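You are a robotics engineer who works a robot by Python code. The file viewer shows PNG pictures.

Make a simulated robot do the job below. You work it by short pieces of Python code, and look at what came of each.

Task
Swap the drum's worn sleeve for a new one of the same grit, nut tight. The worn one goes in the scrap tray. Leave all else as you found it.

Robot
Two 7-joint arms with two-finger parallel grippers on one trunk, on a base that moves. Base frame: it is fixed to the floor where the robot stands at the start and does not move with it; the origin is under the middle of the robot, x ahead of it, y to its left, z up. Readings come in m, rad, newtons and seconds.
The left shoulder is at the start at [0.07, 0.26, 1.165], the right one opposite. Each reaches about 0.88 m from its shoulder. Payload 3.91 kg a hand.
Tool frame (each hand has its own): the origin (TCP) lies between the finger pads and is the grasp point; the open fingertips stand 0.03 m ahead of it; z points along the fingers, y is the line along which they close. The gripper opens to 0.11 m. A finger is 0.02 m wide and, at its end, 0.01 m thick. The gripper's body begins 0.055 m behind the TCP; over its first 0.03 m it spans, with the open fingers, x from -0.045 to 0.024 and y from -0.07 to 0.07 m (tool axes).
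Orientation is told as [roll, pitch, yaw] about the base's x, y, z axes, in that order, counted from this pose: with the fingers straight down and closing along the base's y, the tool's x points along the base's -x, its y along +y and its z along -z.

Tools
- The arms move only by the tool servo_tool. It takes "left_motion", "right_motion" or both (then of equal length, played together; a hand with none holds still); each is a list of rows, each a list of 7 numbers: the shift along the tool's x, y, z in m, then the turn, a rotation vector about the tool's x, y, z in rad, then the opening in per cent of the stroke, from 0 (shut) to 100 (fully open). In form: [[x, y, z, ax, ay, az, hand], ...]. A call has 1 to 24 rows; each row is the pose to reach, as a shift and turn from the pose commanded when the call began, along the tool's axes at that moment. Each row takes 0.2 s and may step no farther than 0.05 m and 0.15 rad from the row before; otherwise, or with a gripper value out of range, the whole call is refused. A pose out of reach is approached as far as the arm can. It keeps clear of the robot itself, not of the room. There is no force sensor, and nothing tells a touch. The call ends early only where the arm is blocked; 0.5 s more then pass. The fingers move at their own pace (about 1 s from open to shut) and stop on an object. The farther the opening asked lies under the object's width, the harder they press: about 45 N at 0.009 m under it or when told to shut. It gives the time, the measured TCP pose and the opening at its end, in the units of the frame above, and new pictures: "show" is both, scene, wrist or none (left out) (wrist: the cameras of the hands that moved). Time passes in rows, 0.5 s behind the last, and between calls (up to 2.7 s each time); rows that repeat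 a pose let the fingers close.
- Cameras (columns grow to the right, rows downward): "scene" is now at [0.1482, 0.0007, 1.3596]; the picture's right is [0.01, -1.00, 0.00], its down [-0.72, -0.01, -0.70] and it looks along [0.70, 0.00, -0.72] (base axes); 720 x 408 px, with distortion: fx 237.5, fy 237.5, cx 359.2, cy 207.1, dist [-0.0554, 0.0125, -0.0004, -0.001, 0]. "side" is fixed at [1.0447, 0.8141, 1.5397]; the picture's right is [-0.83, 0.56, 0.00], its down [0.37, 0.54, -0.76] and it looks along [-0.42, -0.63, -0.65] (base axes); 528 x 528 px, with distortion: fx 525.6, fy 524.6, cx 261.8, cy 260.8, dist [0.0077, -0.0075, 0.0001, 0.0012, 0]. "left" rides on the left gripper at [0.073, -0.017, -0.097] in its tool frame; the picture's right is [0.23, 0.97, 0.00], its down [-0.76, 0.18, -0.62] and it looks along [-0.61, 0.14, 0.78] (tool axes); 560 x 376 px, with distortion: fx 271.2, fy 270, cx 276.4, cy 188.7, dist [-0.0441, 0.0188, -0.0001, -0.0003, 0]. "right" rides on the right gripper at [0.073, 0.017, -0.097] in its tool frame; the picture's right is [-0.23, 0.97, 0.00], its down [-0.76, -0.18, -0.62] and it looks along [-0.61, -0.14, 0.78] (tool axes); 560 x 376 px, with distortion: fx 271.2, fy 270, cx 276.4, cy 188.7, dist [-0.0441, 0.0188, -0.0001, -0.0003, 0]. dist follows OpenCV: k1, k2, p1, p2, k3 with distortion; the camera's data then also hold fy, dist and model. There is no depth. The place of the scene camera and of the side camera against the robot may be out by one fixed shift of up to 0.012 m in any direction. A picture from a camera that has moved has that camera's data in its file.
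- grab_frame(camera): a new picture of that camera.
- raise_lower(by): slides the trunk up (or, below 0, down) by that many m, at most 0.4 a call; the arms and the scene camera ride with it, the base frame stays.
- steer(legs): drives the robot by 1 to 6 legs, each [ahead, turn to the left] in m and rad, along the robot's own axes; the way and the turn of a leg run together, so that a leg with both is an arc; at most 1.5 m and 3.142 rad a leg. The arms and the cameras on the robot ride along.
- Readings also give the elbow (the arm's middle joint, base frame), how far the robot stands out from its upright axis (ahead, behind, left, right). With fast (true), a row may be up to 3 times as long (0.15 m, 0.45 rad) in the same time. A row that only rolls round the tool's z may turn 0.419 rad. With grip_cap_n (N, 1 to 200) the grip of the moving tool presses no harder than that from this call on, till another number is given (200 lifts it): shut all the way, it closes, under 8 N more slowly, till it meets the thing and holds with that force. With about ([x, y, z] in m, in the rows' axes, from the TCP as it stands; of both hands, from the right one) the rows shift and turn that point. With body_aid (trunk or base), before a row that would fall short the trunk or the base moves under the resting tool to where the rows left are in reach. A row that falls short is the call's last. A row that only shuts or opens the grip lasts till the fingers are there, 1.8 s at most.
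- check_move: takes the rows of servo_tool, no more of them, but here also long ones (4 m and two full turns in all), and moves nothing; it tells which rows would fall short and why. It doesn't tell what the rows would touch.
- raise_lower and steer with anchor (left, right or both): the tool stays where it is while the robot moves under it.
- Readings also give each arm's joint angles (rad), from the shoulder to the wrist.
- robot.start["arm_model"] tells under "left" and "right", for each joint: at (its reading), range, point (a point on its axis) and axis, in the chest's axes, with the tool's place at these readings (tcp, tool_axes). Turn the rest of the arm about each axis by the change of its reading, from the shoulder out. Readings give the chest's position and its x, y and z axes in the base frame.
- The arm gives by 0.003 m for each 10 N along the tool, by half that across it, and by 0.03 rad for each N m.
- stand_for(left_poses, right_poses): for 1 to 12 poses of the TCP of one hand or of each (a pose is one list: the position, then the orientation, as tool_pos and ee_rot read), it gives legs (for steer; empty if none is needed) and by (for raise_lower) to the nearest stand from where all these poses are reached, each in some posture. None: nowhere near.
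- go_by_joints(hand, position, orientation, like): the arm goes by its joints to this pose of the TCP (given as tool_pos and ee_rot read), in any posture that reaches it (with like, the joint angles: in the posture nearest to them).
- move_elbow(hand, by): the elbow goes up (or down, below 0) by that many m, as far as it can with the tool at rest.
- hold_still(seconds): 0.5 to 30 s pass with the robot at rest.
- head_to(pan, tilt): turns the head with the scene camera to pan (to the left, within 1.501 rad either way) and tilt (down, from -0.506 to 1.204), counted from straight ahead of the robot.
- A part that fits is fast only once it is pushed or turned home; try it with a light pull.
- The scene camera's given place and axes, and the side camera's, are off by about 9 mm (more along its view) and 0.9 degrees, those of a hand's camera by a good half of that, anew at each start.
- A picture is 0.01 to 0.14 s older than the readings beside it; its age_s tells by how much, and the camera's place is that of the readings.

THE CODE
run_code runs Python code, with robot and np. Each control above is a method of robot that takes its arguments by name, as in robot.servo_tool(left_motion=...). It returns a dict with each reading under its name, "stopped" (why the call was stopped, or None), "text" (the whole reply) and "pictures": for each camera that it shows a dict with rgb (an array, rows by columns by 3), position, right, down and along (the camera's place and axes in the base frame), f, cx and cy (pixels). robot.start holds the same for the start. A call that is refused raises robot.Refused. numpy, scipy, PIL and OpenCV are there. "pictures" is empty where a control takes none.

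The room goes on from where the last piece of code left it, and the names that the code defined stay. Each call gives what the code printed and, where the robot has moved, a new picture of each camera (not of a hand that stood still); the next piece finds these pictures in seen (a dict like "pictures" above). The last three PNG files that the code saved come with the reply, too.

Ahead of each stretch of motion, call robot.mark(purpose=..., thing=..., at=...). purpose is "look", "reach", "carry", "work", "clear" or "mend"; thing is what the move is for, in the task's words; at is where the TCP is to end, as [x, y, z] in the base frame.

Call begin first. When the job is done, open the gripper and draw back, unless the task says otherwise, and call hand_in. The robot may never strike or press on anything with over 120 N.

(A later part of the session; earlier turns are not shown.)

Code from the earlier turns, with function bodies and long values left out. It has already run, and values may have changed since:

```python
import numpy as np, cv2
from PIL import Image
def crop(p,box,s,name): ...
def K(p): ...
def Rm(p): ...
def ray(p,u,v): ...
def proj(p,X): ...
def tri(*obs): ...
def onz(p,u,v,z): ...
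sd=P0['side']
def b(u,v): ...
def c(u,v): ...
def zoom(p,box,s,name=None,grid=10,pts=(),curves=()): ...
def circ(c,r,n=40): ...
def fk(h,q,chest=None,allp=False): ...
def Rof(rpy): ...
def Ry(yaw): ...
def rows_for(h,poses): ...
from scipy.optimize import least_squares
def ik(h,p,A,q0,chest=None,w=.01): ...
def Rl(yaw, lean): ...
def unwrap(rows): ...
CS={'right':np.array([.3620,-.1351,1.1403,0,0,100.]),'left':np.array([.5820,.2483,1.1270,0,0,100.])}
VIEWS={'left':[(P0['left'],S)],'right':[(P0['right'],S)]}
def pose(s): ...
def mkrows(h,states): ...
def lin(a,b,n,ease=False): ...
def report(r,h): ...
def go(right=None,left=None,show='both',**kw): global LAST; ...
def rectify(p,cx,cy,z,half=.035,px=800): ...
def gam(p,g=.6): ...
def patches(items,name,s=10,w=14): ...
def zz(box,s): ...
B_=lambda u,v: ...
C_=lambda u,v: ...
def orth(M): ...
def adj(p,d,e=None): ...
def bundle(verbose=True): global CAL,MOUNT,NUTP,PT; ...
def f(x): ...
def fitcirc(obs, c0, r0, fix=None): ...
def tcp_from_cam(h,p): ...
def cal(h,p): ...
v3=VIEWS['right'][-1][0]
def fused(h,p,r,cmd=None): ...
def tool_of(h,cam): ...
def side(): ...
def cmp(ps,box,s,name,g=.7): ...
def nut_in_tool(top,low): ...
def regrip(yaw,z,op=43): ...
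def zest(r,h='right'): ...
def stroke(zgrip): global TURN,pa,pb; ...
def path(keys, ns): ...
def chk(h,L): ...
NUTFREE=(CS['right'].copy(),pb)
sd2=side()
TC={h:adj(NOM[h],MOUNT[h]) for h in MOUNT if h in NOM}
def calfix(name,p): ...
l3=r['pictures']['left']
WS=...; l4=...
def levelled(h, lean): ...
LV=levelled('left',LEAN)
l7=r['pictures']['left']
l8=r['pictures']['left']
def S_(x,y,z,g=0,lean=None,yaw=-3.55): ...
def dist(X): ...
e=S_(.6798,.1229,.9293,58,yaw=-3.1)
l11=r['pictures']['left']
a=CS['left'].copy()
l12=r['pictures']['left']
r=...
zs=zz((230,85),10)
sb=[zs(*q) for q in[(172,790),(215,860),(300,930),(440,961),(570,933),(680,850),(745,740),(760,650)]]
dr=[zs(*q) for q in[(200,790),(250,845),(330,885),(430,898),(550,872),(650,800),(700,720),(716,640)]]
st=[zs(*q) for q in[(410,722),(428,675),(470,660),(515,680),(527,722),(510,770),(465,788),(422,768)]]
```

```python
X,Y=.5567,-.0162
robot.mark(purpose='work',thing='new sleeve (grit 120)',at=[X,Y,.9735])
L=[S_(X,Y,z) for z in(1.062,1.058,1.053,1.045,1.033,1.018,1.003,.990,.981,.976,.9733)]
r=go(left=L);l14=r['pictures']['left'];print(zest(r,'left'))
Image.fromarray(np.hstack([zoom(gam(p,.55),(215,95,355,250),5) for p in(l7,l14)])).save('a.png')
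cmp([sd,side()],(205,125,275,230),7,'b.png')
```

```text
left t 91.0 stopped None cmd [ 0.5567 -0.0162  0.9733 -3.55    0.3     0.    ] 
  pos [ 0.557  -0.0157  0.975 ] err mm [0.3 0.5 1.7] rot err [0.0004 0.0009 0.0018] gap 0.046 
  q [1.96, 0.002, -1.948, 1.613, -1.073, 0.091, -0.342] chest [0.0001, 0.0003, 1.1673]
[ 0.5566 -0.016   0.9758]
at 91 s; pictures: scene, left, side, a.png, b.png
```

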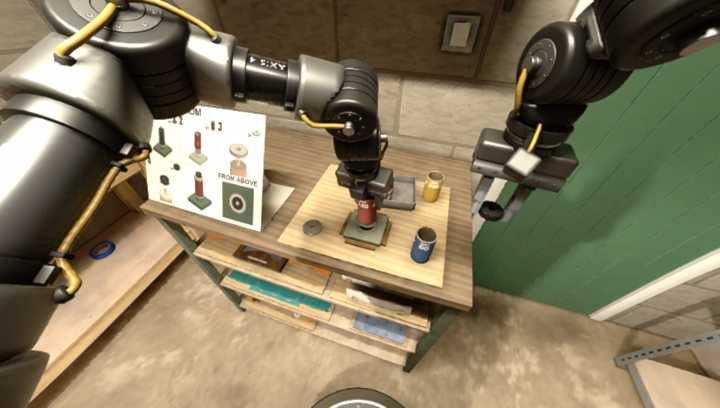

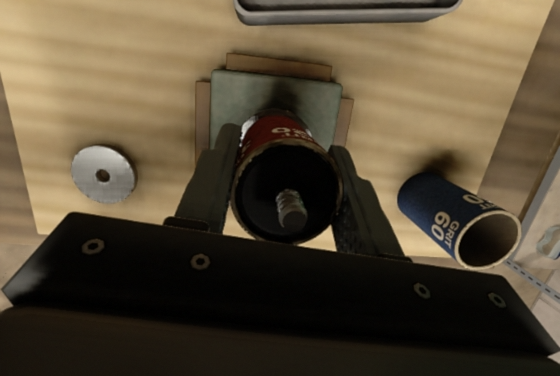

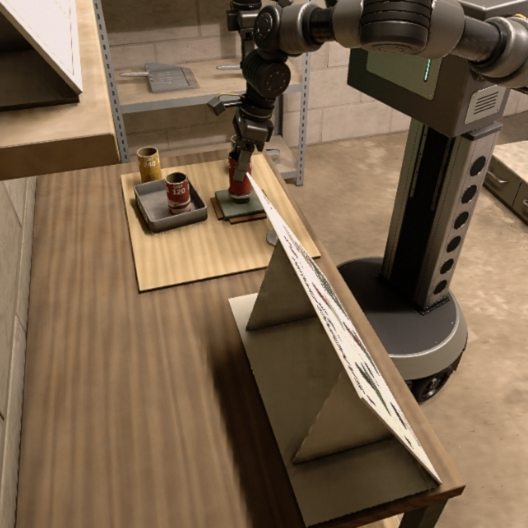

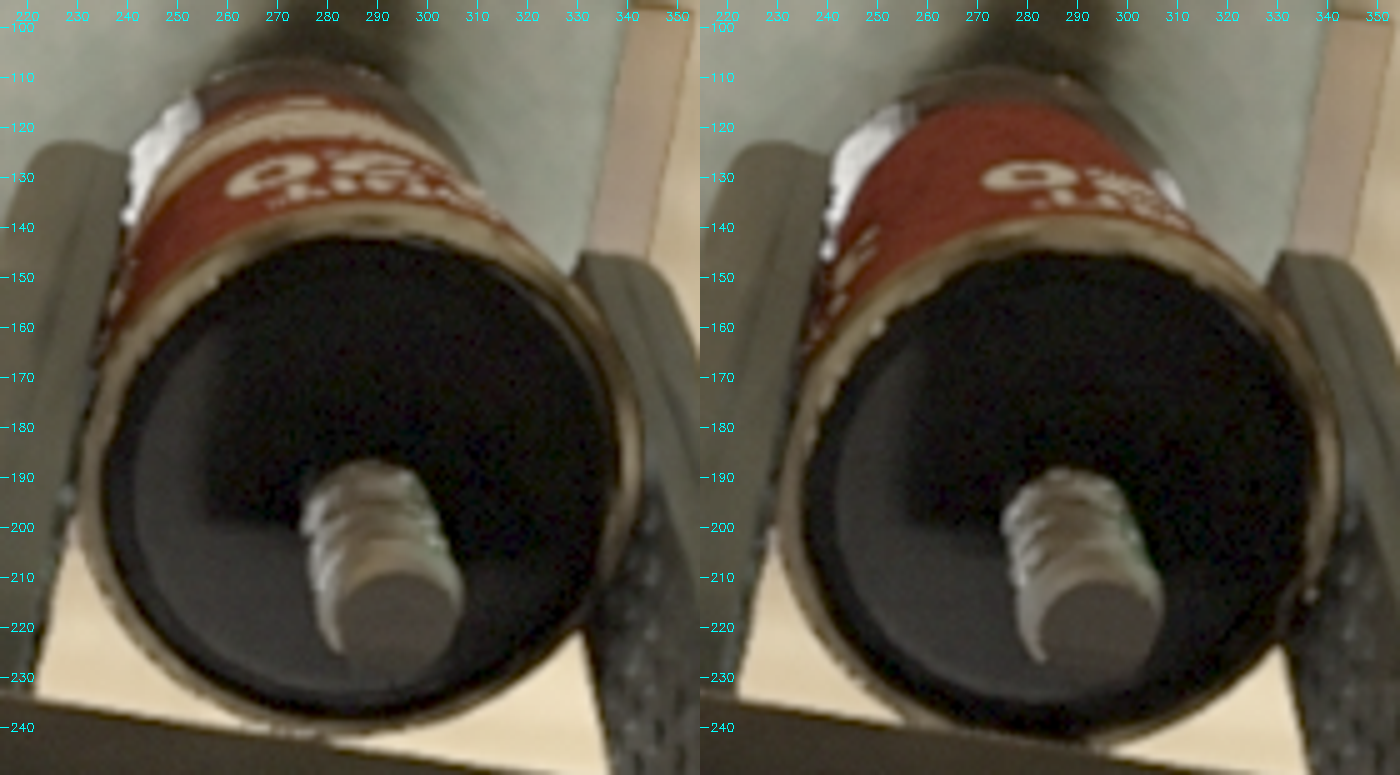

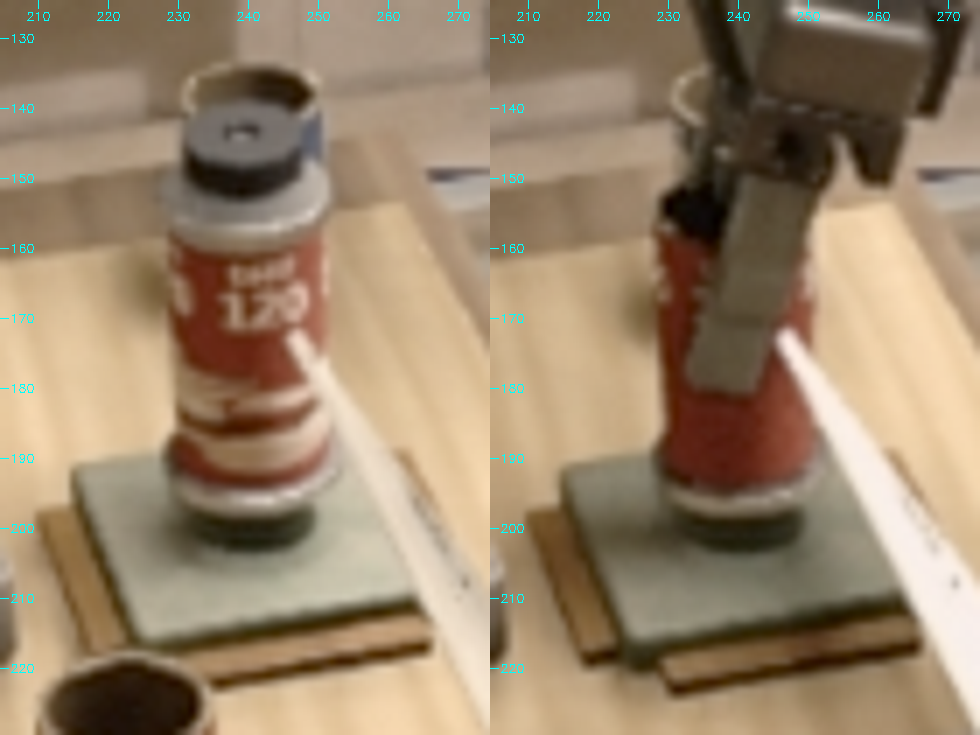

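```python
a=CS['left'].copy();a[5]=60;a[2]+=.001
k1=S_(.556,-.016,1.035,62)
robot.mark(purpose='clear',thing='new sleeve (grit 120)',at=list(k1[:3]))
r=go(left=[a]+lin(a,k1,3),show='none')
robot.mark(purpose='reach',thing='washer',at=list(WS[:3]))
L=path([k1,S_(.553,.02,1.06,62,lean=.22),S_(.553,.105,1.03,60,lean=.08),S_(.555,.13,.94,58,lean=0),S_(.555,.13,.8887,55,lean=0)],[2,3,3,5]);chk('left',L)
r=go(left=L);l15=r['pictures']['left'];print(zest(r,'left'))
cmp([l4,l15],(215,85,355,205),5,'a.png',.55)
sd4=side();cmp([sd,sd4],(205,125,275,230),7,'b.png')
```

```text
left t 92.4 stopped None cmd [ 0.556 -0.016  1.035 -3.55   0.3   62.   ] 
  pos [ 0.5553 -0.0165  1.0346] err mm [-0.7 -0.5 -0.4] rot err [0.0004 0.0009 0.0018] gap 0.0685 
  q [2.073, 0.01, -1.906, 1.602, -1.112, 0.211, -0.346] chest [0.0012, -0.0004, 1.166]
every row is in reach
left t 95.3 stopped None cmd [ 0.555   0.13    0.8887 -3.55    0.     55.    ] 
  pos [0.5545 0.1286 0.8897] err mm [-0.5 -1.4  1. ] rot err [ 0.0021  0.0024 -0.0002] gap 0.0605 
  q [1.84, 0.215, -2.101, 1.581, -1.098, 0.258, -0.623] chest [0.0001, -0.001, 1.1653]
[0.5548 0.1293 0.8901]
at 95 s; pictures: scene, left, side, a.png, b.png
```

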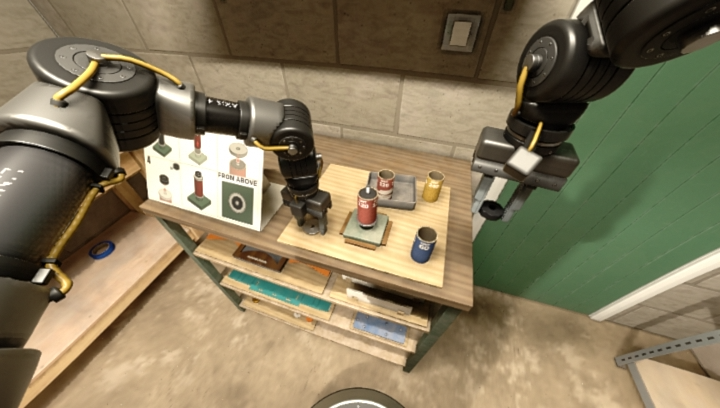

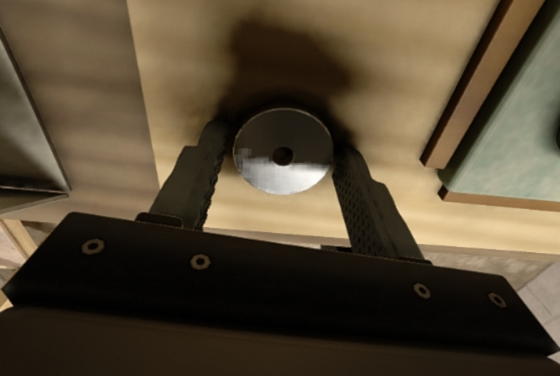

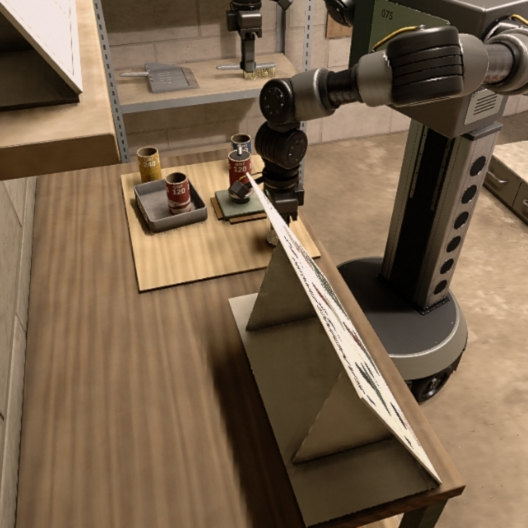

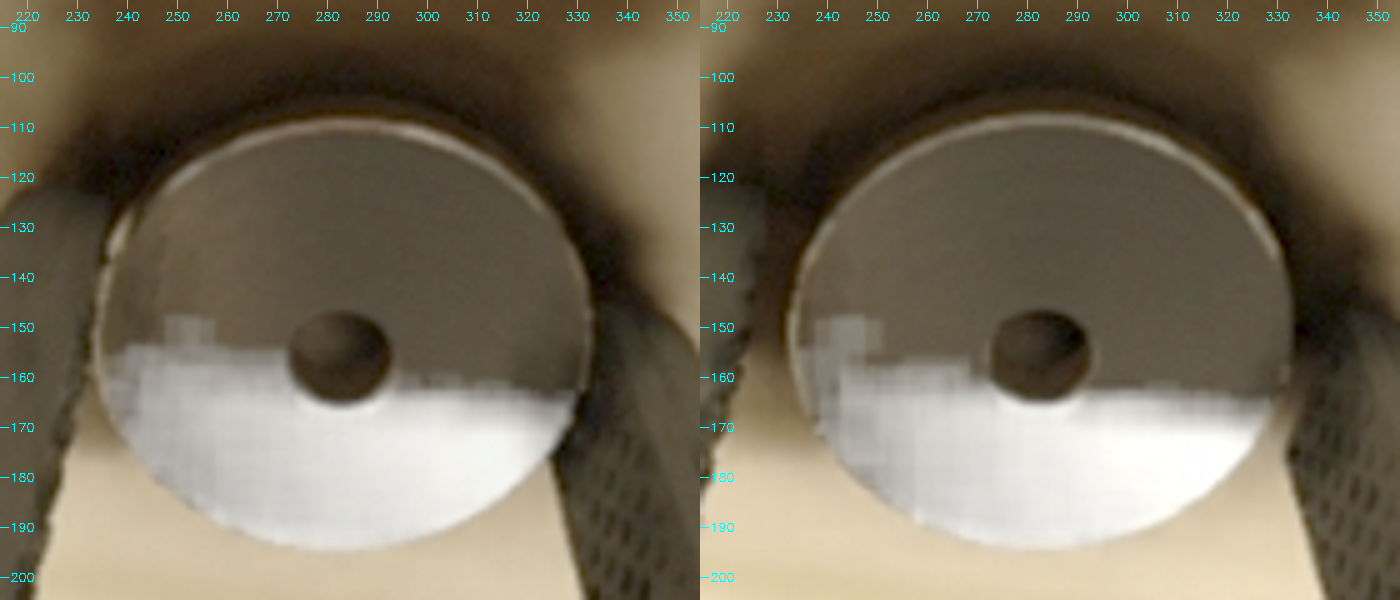

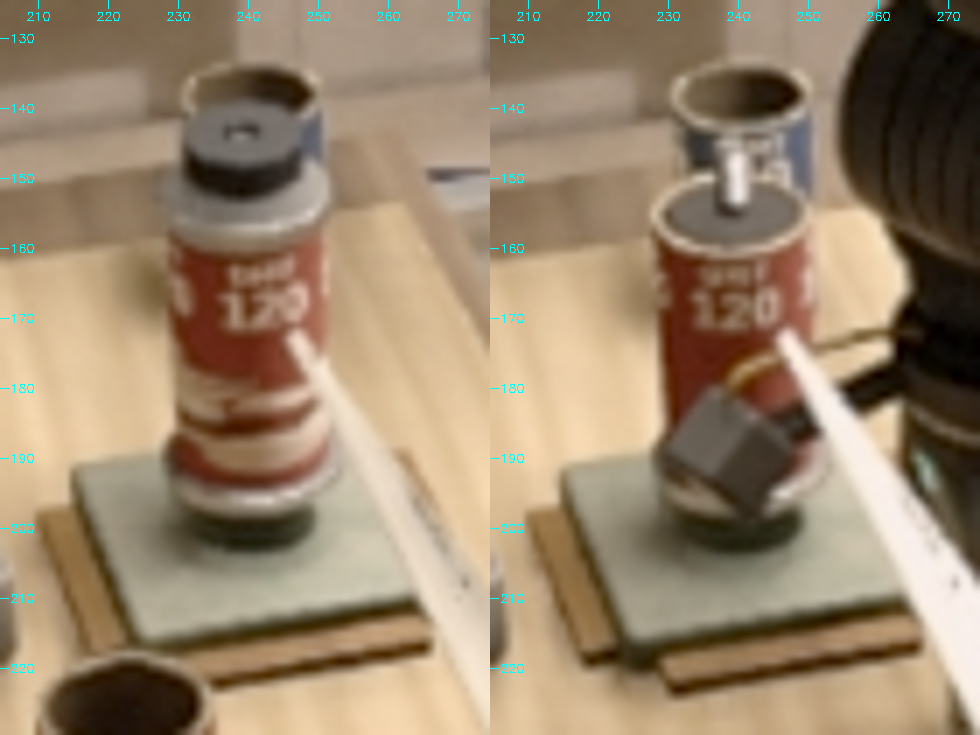

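```python
a=CS['left'].copy();a[5]=0
r=go(left=[a],grip_cap_n=25,show='wrist');l16=r['pictures']['left']
if abs(r['left_finger_gap']-.051)<.003:
    X,Y=.5553,-.016
    L=path([a,S_(.555,.13,.91,lean=0),S_(.555,.12,1.01,lean=0),S_(.555,.04,1.062,lean=0),S_(X,Y+.002,1.058,lean=0),S_(X,Y,1.0445,lean=0)],[2,3,3,3,3]);chk('left',L)
    robot.mark(purpose='carry',thing='washer',at=[X,Y,1.018])
    r=go(left=L);l17=r['pictures']['left'];print(zest(r,'left'))
    cmp([l3,l17],(215,85,355,205),5,'a.png',.6)
    zoom(gam(l17,.7),(200,0,370,200),6,'b.png')
    zoom(gam(side(),.8),(215,110,265,175),14,'c.png')
```

```text
left t 96.3 stopped None cmd [ 0.555   0.13    0.8887 -3.55    0.      0.    ] 
  pos [0.5552 0.1301 0.8893] err mm [0.2 0.1 0.6] rot err [ 0.0003  0.0032 -0.0022] gap 0.0512 
  q [1.854, 0.211, -2.124, 1.585, -1.073, 0.272, -0.616] chest [0.0007, -0.0004, 1.1628]
every row is in reach
left t 99.6 stopped None cmd [ 0.5553 -0.016   1.0445 -3.55    0.      0.    ] 
  pos [ 0.5554 -0.0164  1.0446] err mm [ 0.1 -0.4  0.1] rot err [ 0.0025  0.0033 -0.0022] gap 0.0513 
  q [2.107, -0.155, -2.054, 1.244, -1.199, 0.681, -0.583] chest [-0.0001, 0.0011, 1.1659]
[ 0.556  -0.0156  1.0452]
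at 100 s; pictures: scene, left, side, a.png, b.png, c.png
```

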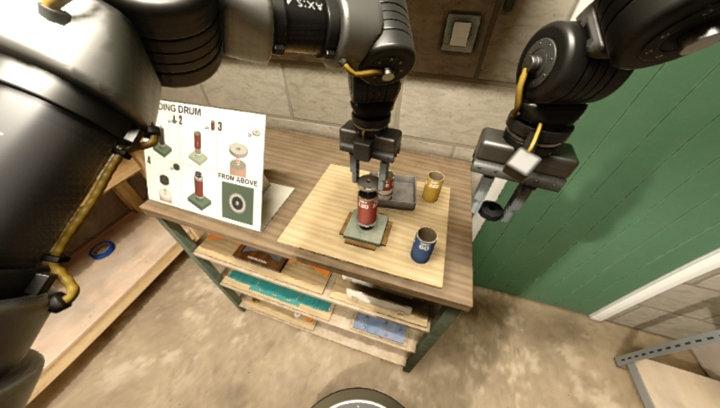

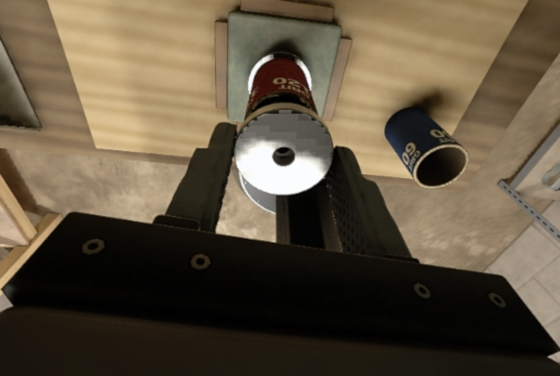

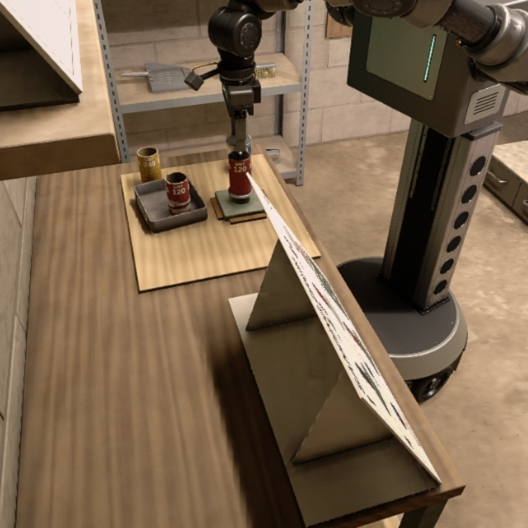

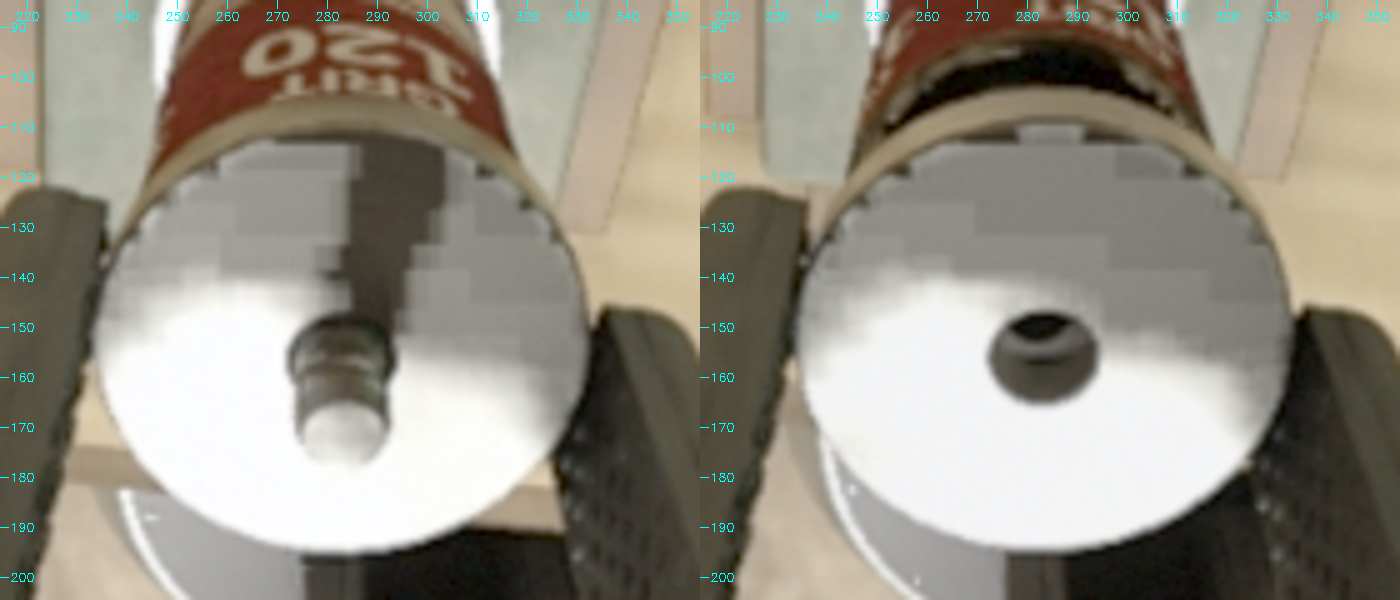

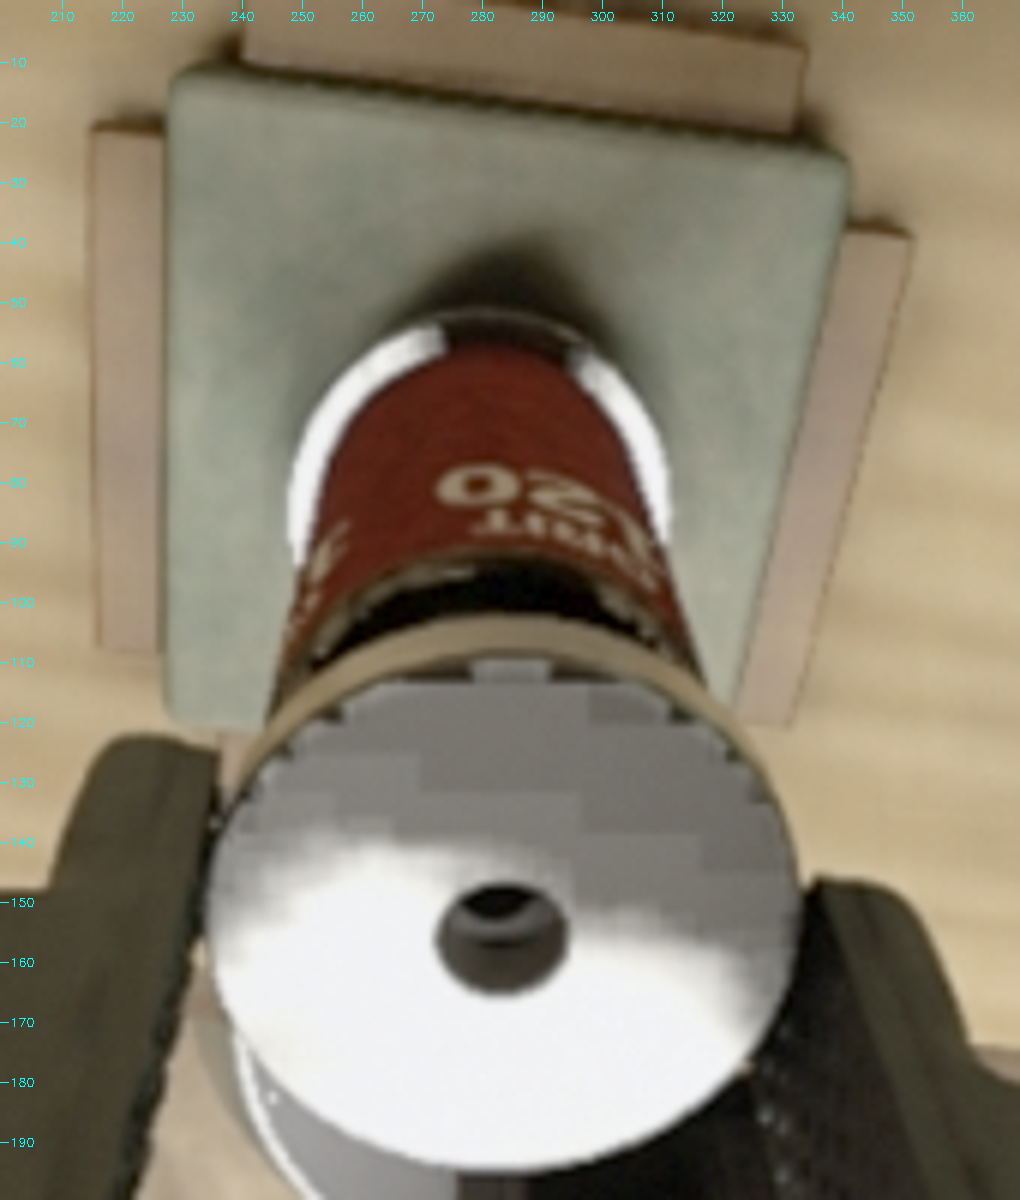

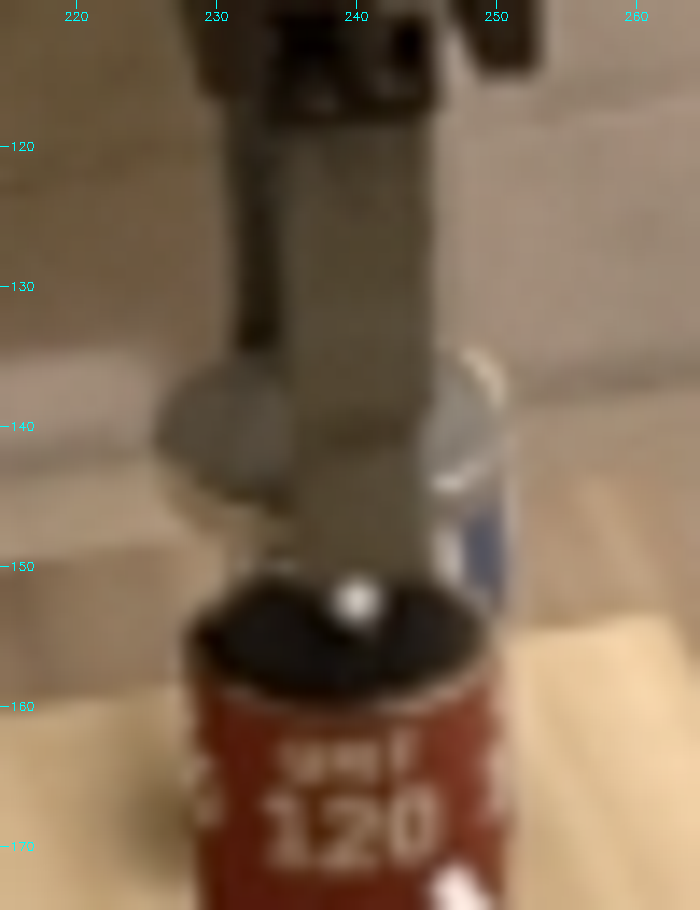

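```python
zc=zz((200,0),6)
def pnp(h,p,r,obs):
    c0=cal(h,fused(h,p,r))
    def f(d):
        c_=adj(c0,np.zeros(6),d);return np.r_[np.concatenate([(proj(c_,PT[n])[0]-uv)/.4 for n,uv in obs.items()]),d[:3]/.001,d[3:]/.0012]
    s=least_squares(f,np.zeros(6),x_scale=1e-3);return adj(c0,np.zeros(6),s.x),s.fun[:-6].round(1)
cp,e=pnp('left',l17,LAST,dict(cLn=zc(98,650),cRn=zc(791,723),cRf=zc(913,238),cLf=zc(91,131)));print(e)
T,A=tool_of('left',cp);print(T,'stud in tool',A.T@(PT['stud']-T))
hl=[zc(*q) for q in[(436,938),(455,900),(500,883),(550,898),(569,938),(550,978),(502,996),(455,978)]]
print('hole top',fitcirc([(TC['left'],hl)],[0,0,.024],.0056,{2:.024}))
zoom(gam(l17,.6),(265,135,300,172),24,'a.png',grid=5,curves=[proj(TC['left'],circ([0,0,.032],.0056)),proj(TC['left'],circ([0,0,.0355],.004,20))])
```

```text
[ 0.1 -0.1 -0.2  0.6 -0.2 -0.6  0.4  0.1]
[ 0.5565 -0.0161  1.0451] stud in tool [-0.0014  0.0001  0.0355]
hole top (array([0.0001, 0.0001, 0.024 , 0.0057]), array([ 0.06,  0.02, -0.08,  0.04,  0.01, -0.01,  0.02, -0.06]))
at 100 s; pictures: a.png
```

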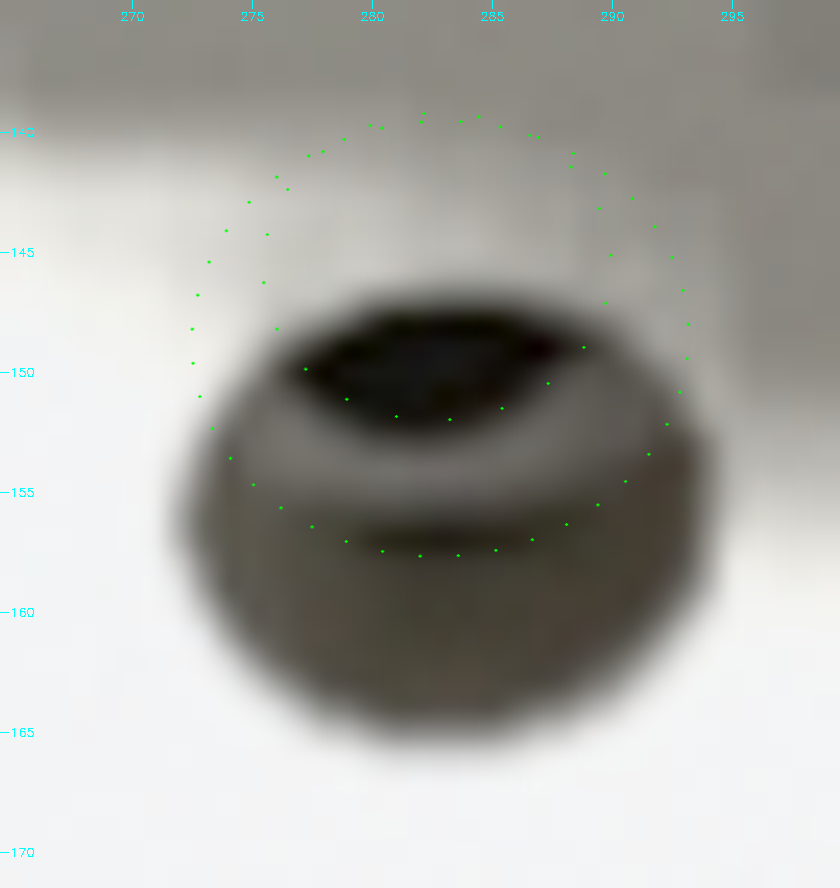

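```python
X,Y=.5547,-.0158
robot.mark(purpose='carry',thing='washer',at=[X,Y,1.0172])
L=[S_(X,Y,z,lean=0) for z in(1.043,1.040,1.037,1.033,1.028,1.023,1.019,1.0172)]
r=go(left=L);l18=r['pictures']['left'];print(zest(r,'left'))
cmp([l3,l18],(215,85,355,205),5,'a.png',.6)
cmp([sd2,side()],(215,125,265,175),12,'b.png')
```

```text
left t 101.3 stopped None cmd [ 0.5547 -0.0158  1.0172 -3.55    0.      0.    ] 
  pos [ 0.556  -0.0168  1.0188] err mm [ 1.3 -1.   1.6] rot err [ 0.0021  0.0024 -0.0022] gap 0.0513 
  q [2.058, -0.145, -2.053, 1.274, -1.176, 0.621, -0.557] chest [-0.0004, 0.001, 1.1659]
[ 0.5552 -0.0158  1.0188]
at 101 s; pictures: scene, left, side, a.png, b.png
```

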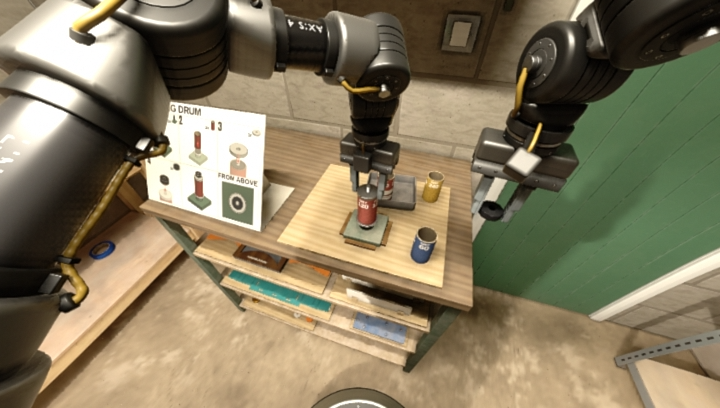

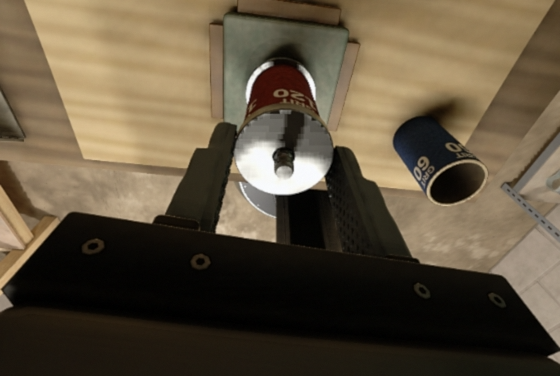

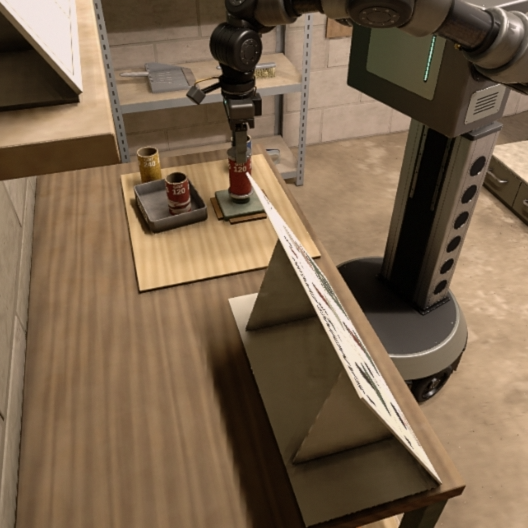

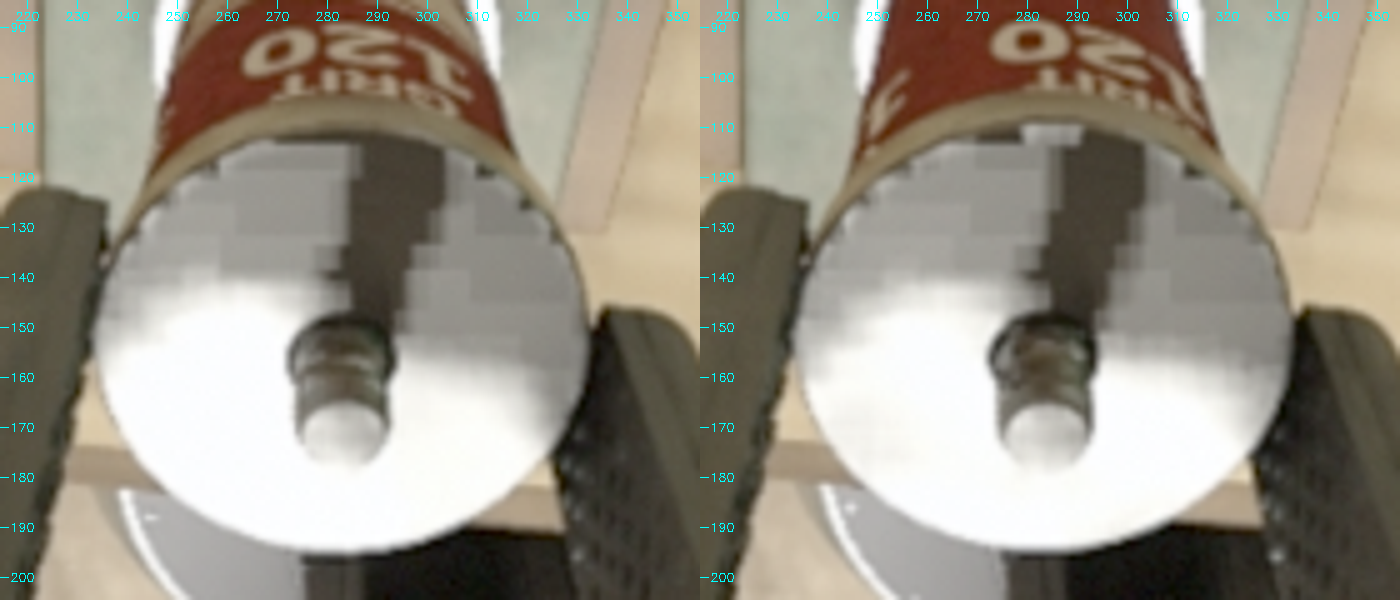

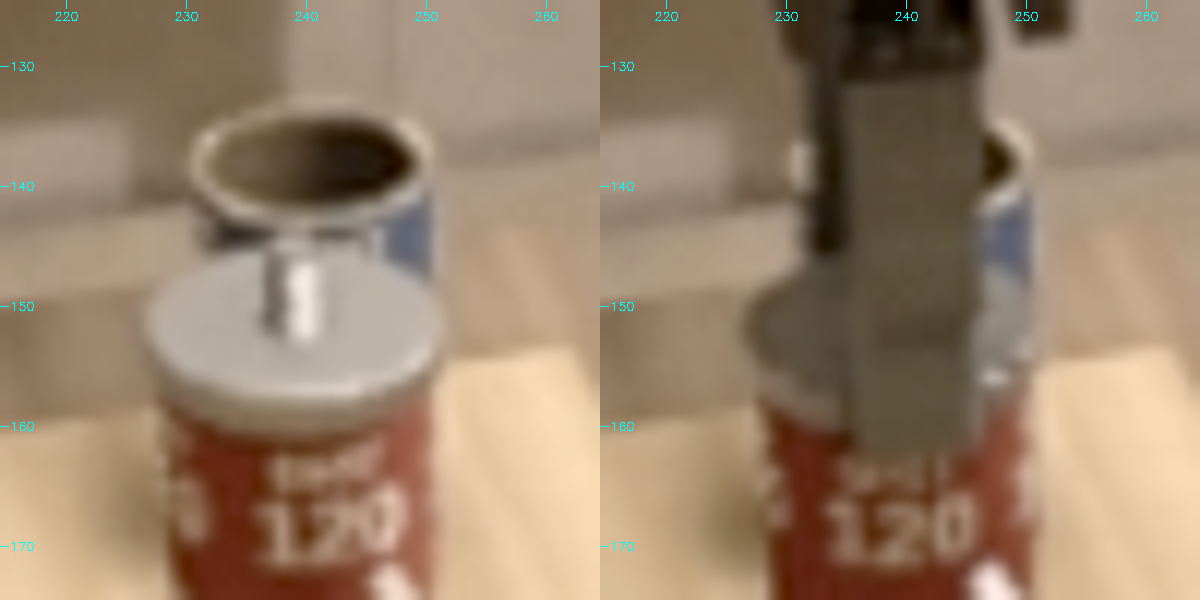

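```python
a=CS['left'].copy();a[5]=58;a[2]+=.0008
L=[a]+path([a,S_(.555,-.016,1.06,62,lean=0),S_(.54,.06,1.10,80,lean=0),S_(.49,.235,1.12,100,lean=0)],[3,3,6]);chk('left',L)
robot.mark(purpose='clear',thing='washer',at=[.49,.235,1.12])
r=go(left=L,show='none')
sd5=side()
a=CS['right'].copy();X,Y=.555,-.0163
L=path([a,[.50,-.085,1.09,-.28,0,0],[.552,-.02,1.065,-.2,0,0],[X,Y,1.05,-.2,0,0],[X,Y,1.0407,-.2,0,0]],[5,3,2,2]);chk('right',L)
robot.mark(purpose='carry',thing='nut',at=[X,Y,1.04])
r=go(right=L,grip_cap_n=200);pn=r['pictures']['right'];print(zest(r))
cmp([NUTFREE[1],pn],(215,45,335,205),6,'a.png',.6)
cmp([sd2,sd5,side()],(215,125,265,175),9,'b.png')
```

```text
every row is in reach
left t 105.5 stopped None cmd [  0.49    0.235   1.12   -3.55    0.    100.   ] 
  pos [0.4884 0.2362 1.1212] err mm [-1.6  1.2  1.2] rot err [-0.0003 -0.0032 -0.0012] gap 0.108 
  q [2.414, 0.485, -2.138, 1.873, -1.236, 0.656, -0.695] chest [-0.0003, 0.0008, 1.1655]
every row is in reach
right t 108.3 stopped None cmd [ 0.555  -0.0163  1.0407 -0.2     0.      0.    ] 
  pos [ 0.5547 -0.016   1.0412] err mm [-0.3  0.3  0.5] rot err [ 0.002  -0.0004  0.    ] gap 0.0366 
  q [2.208, -0.099, -2.234, 1.419, -0.927, 0.73, -2.967] chest [-0.0001, 0.0012, 1.1655]
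[ 0.5545 -0.0156  1.042 ]
at 108 s; pictures: scene, right, left, side, a.png, b.png
```

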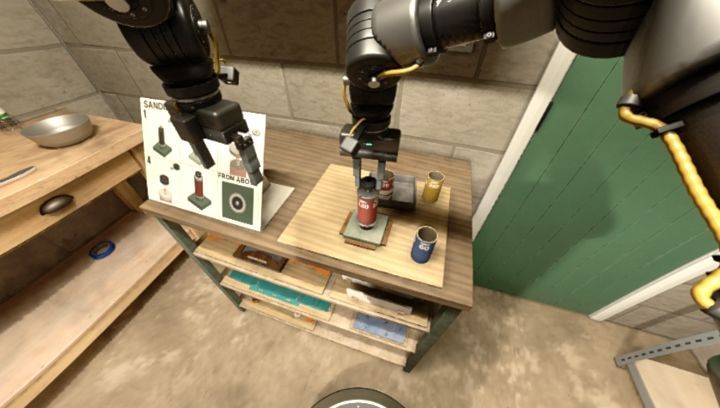

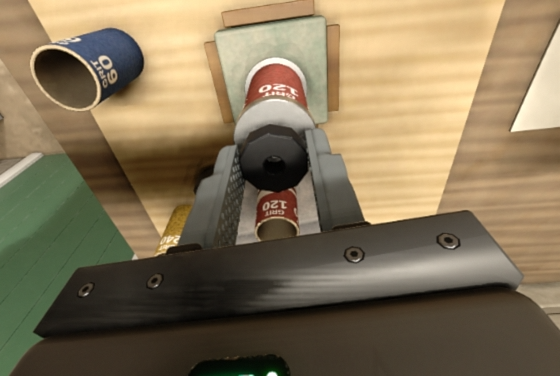

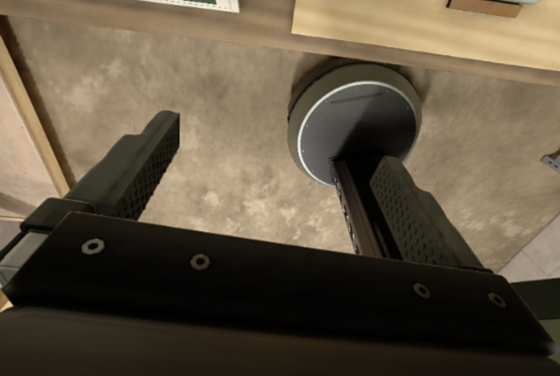

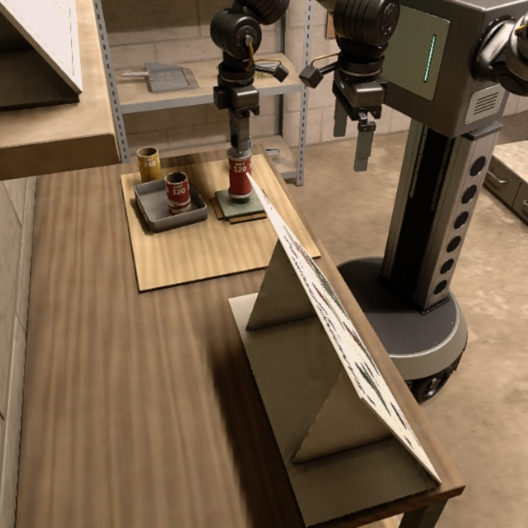

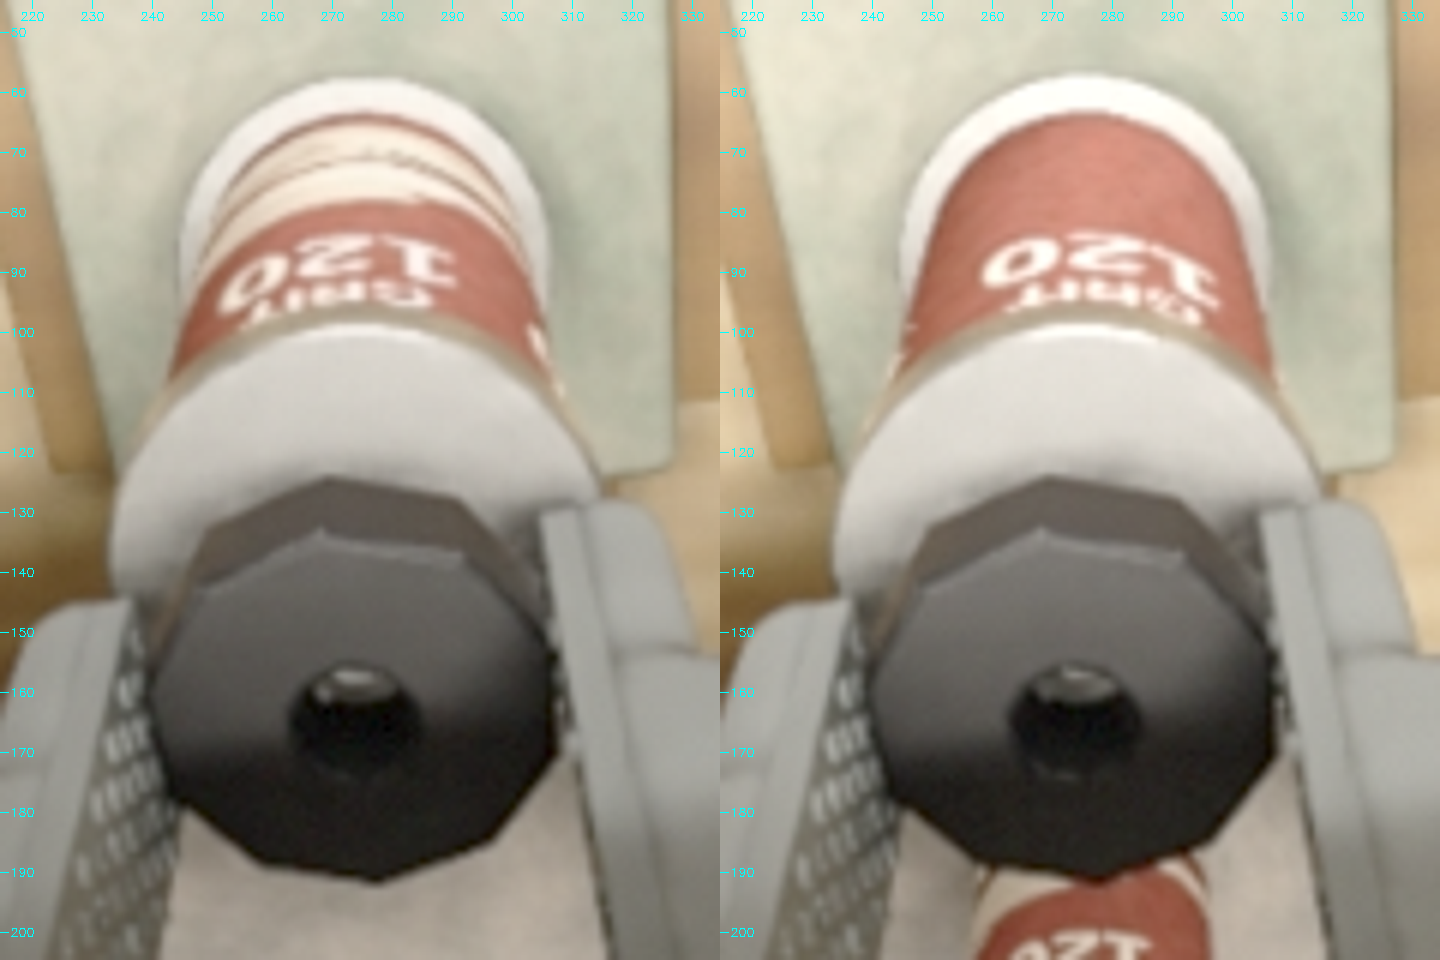

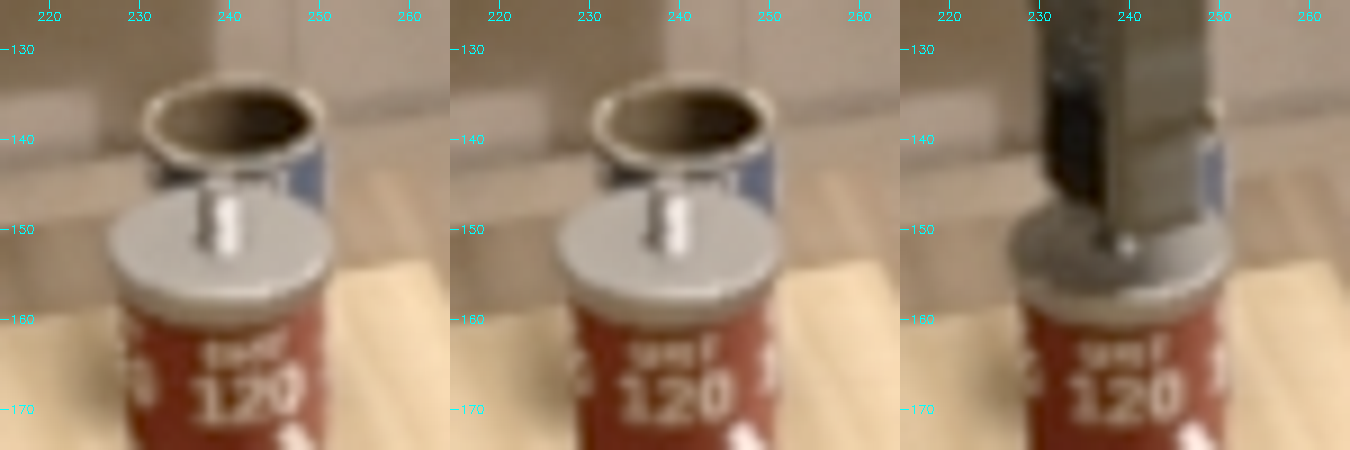

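```python
X,Y=.5553,-.0162
robot.mark(purpose='work',thing='nut',at=[X,Y,1.033])
a=np.array([X,Y,1.0345,-.2,0,0]);e=a.copy();e[3]=-.2-9*np.pi/5;e[2]=1.0330
L=[np.array([X,Y,1.038,-.2,0,0]),np.array([X,Y,1.0358,-.2,0,0]),a]+lin(a,e,16)
r=go(right=L);pb=r['pictures']['right'];print(zest(r));TIN=9*np.pi/5
old=[p for p,q in VIEWS['right'] if abs(q['time']-47.8)<.1][0]
cmp([v3,old,pb],(245,95,305,200),8,'a.png')
cmp([sd,side()],(205,125,275,230),7,'b.png')
```

```text
right t 112.5 stopped None cmd [ 0.5553 -0.0162  1.033  -5.8549  0.      0.    ] 
  pos [ 0.5557 -0.0165  1.0342] err mm [ 0.4 -0.3  1.2] rot err [-0.0026  0.001  -0.0023] gap 0.0366 
  q [2.061, -0.051, -1.977, 1.335, -1.269, 0.576, 2.517] chest [-0.0001, 0.001, 1.1645]
[ 0.5551 -0.0155  1.0345]
at 112 s; pictures: scene, right, side, a.png, b.png
```

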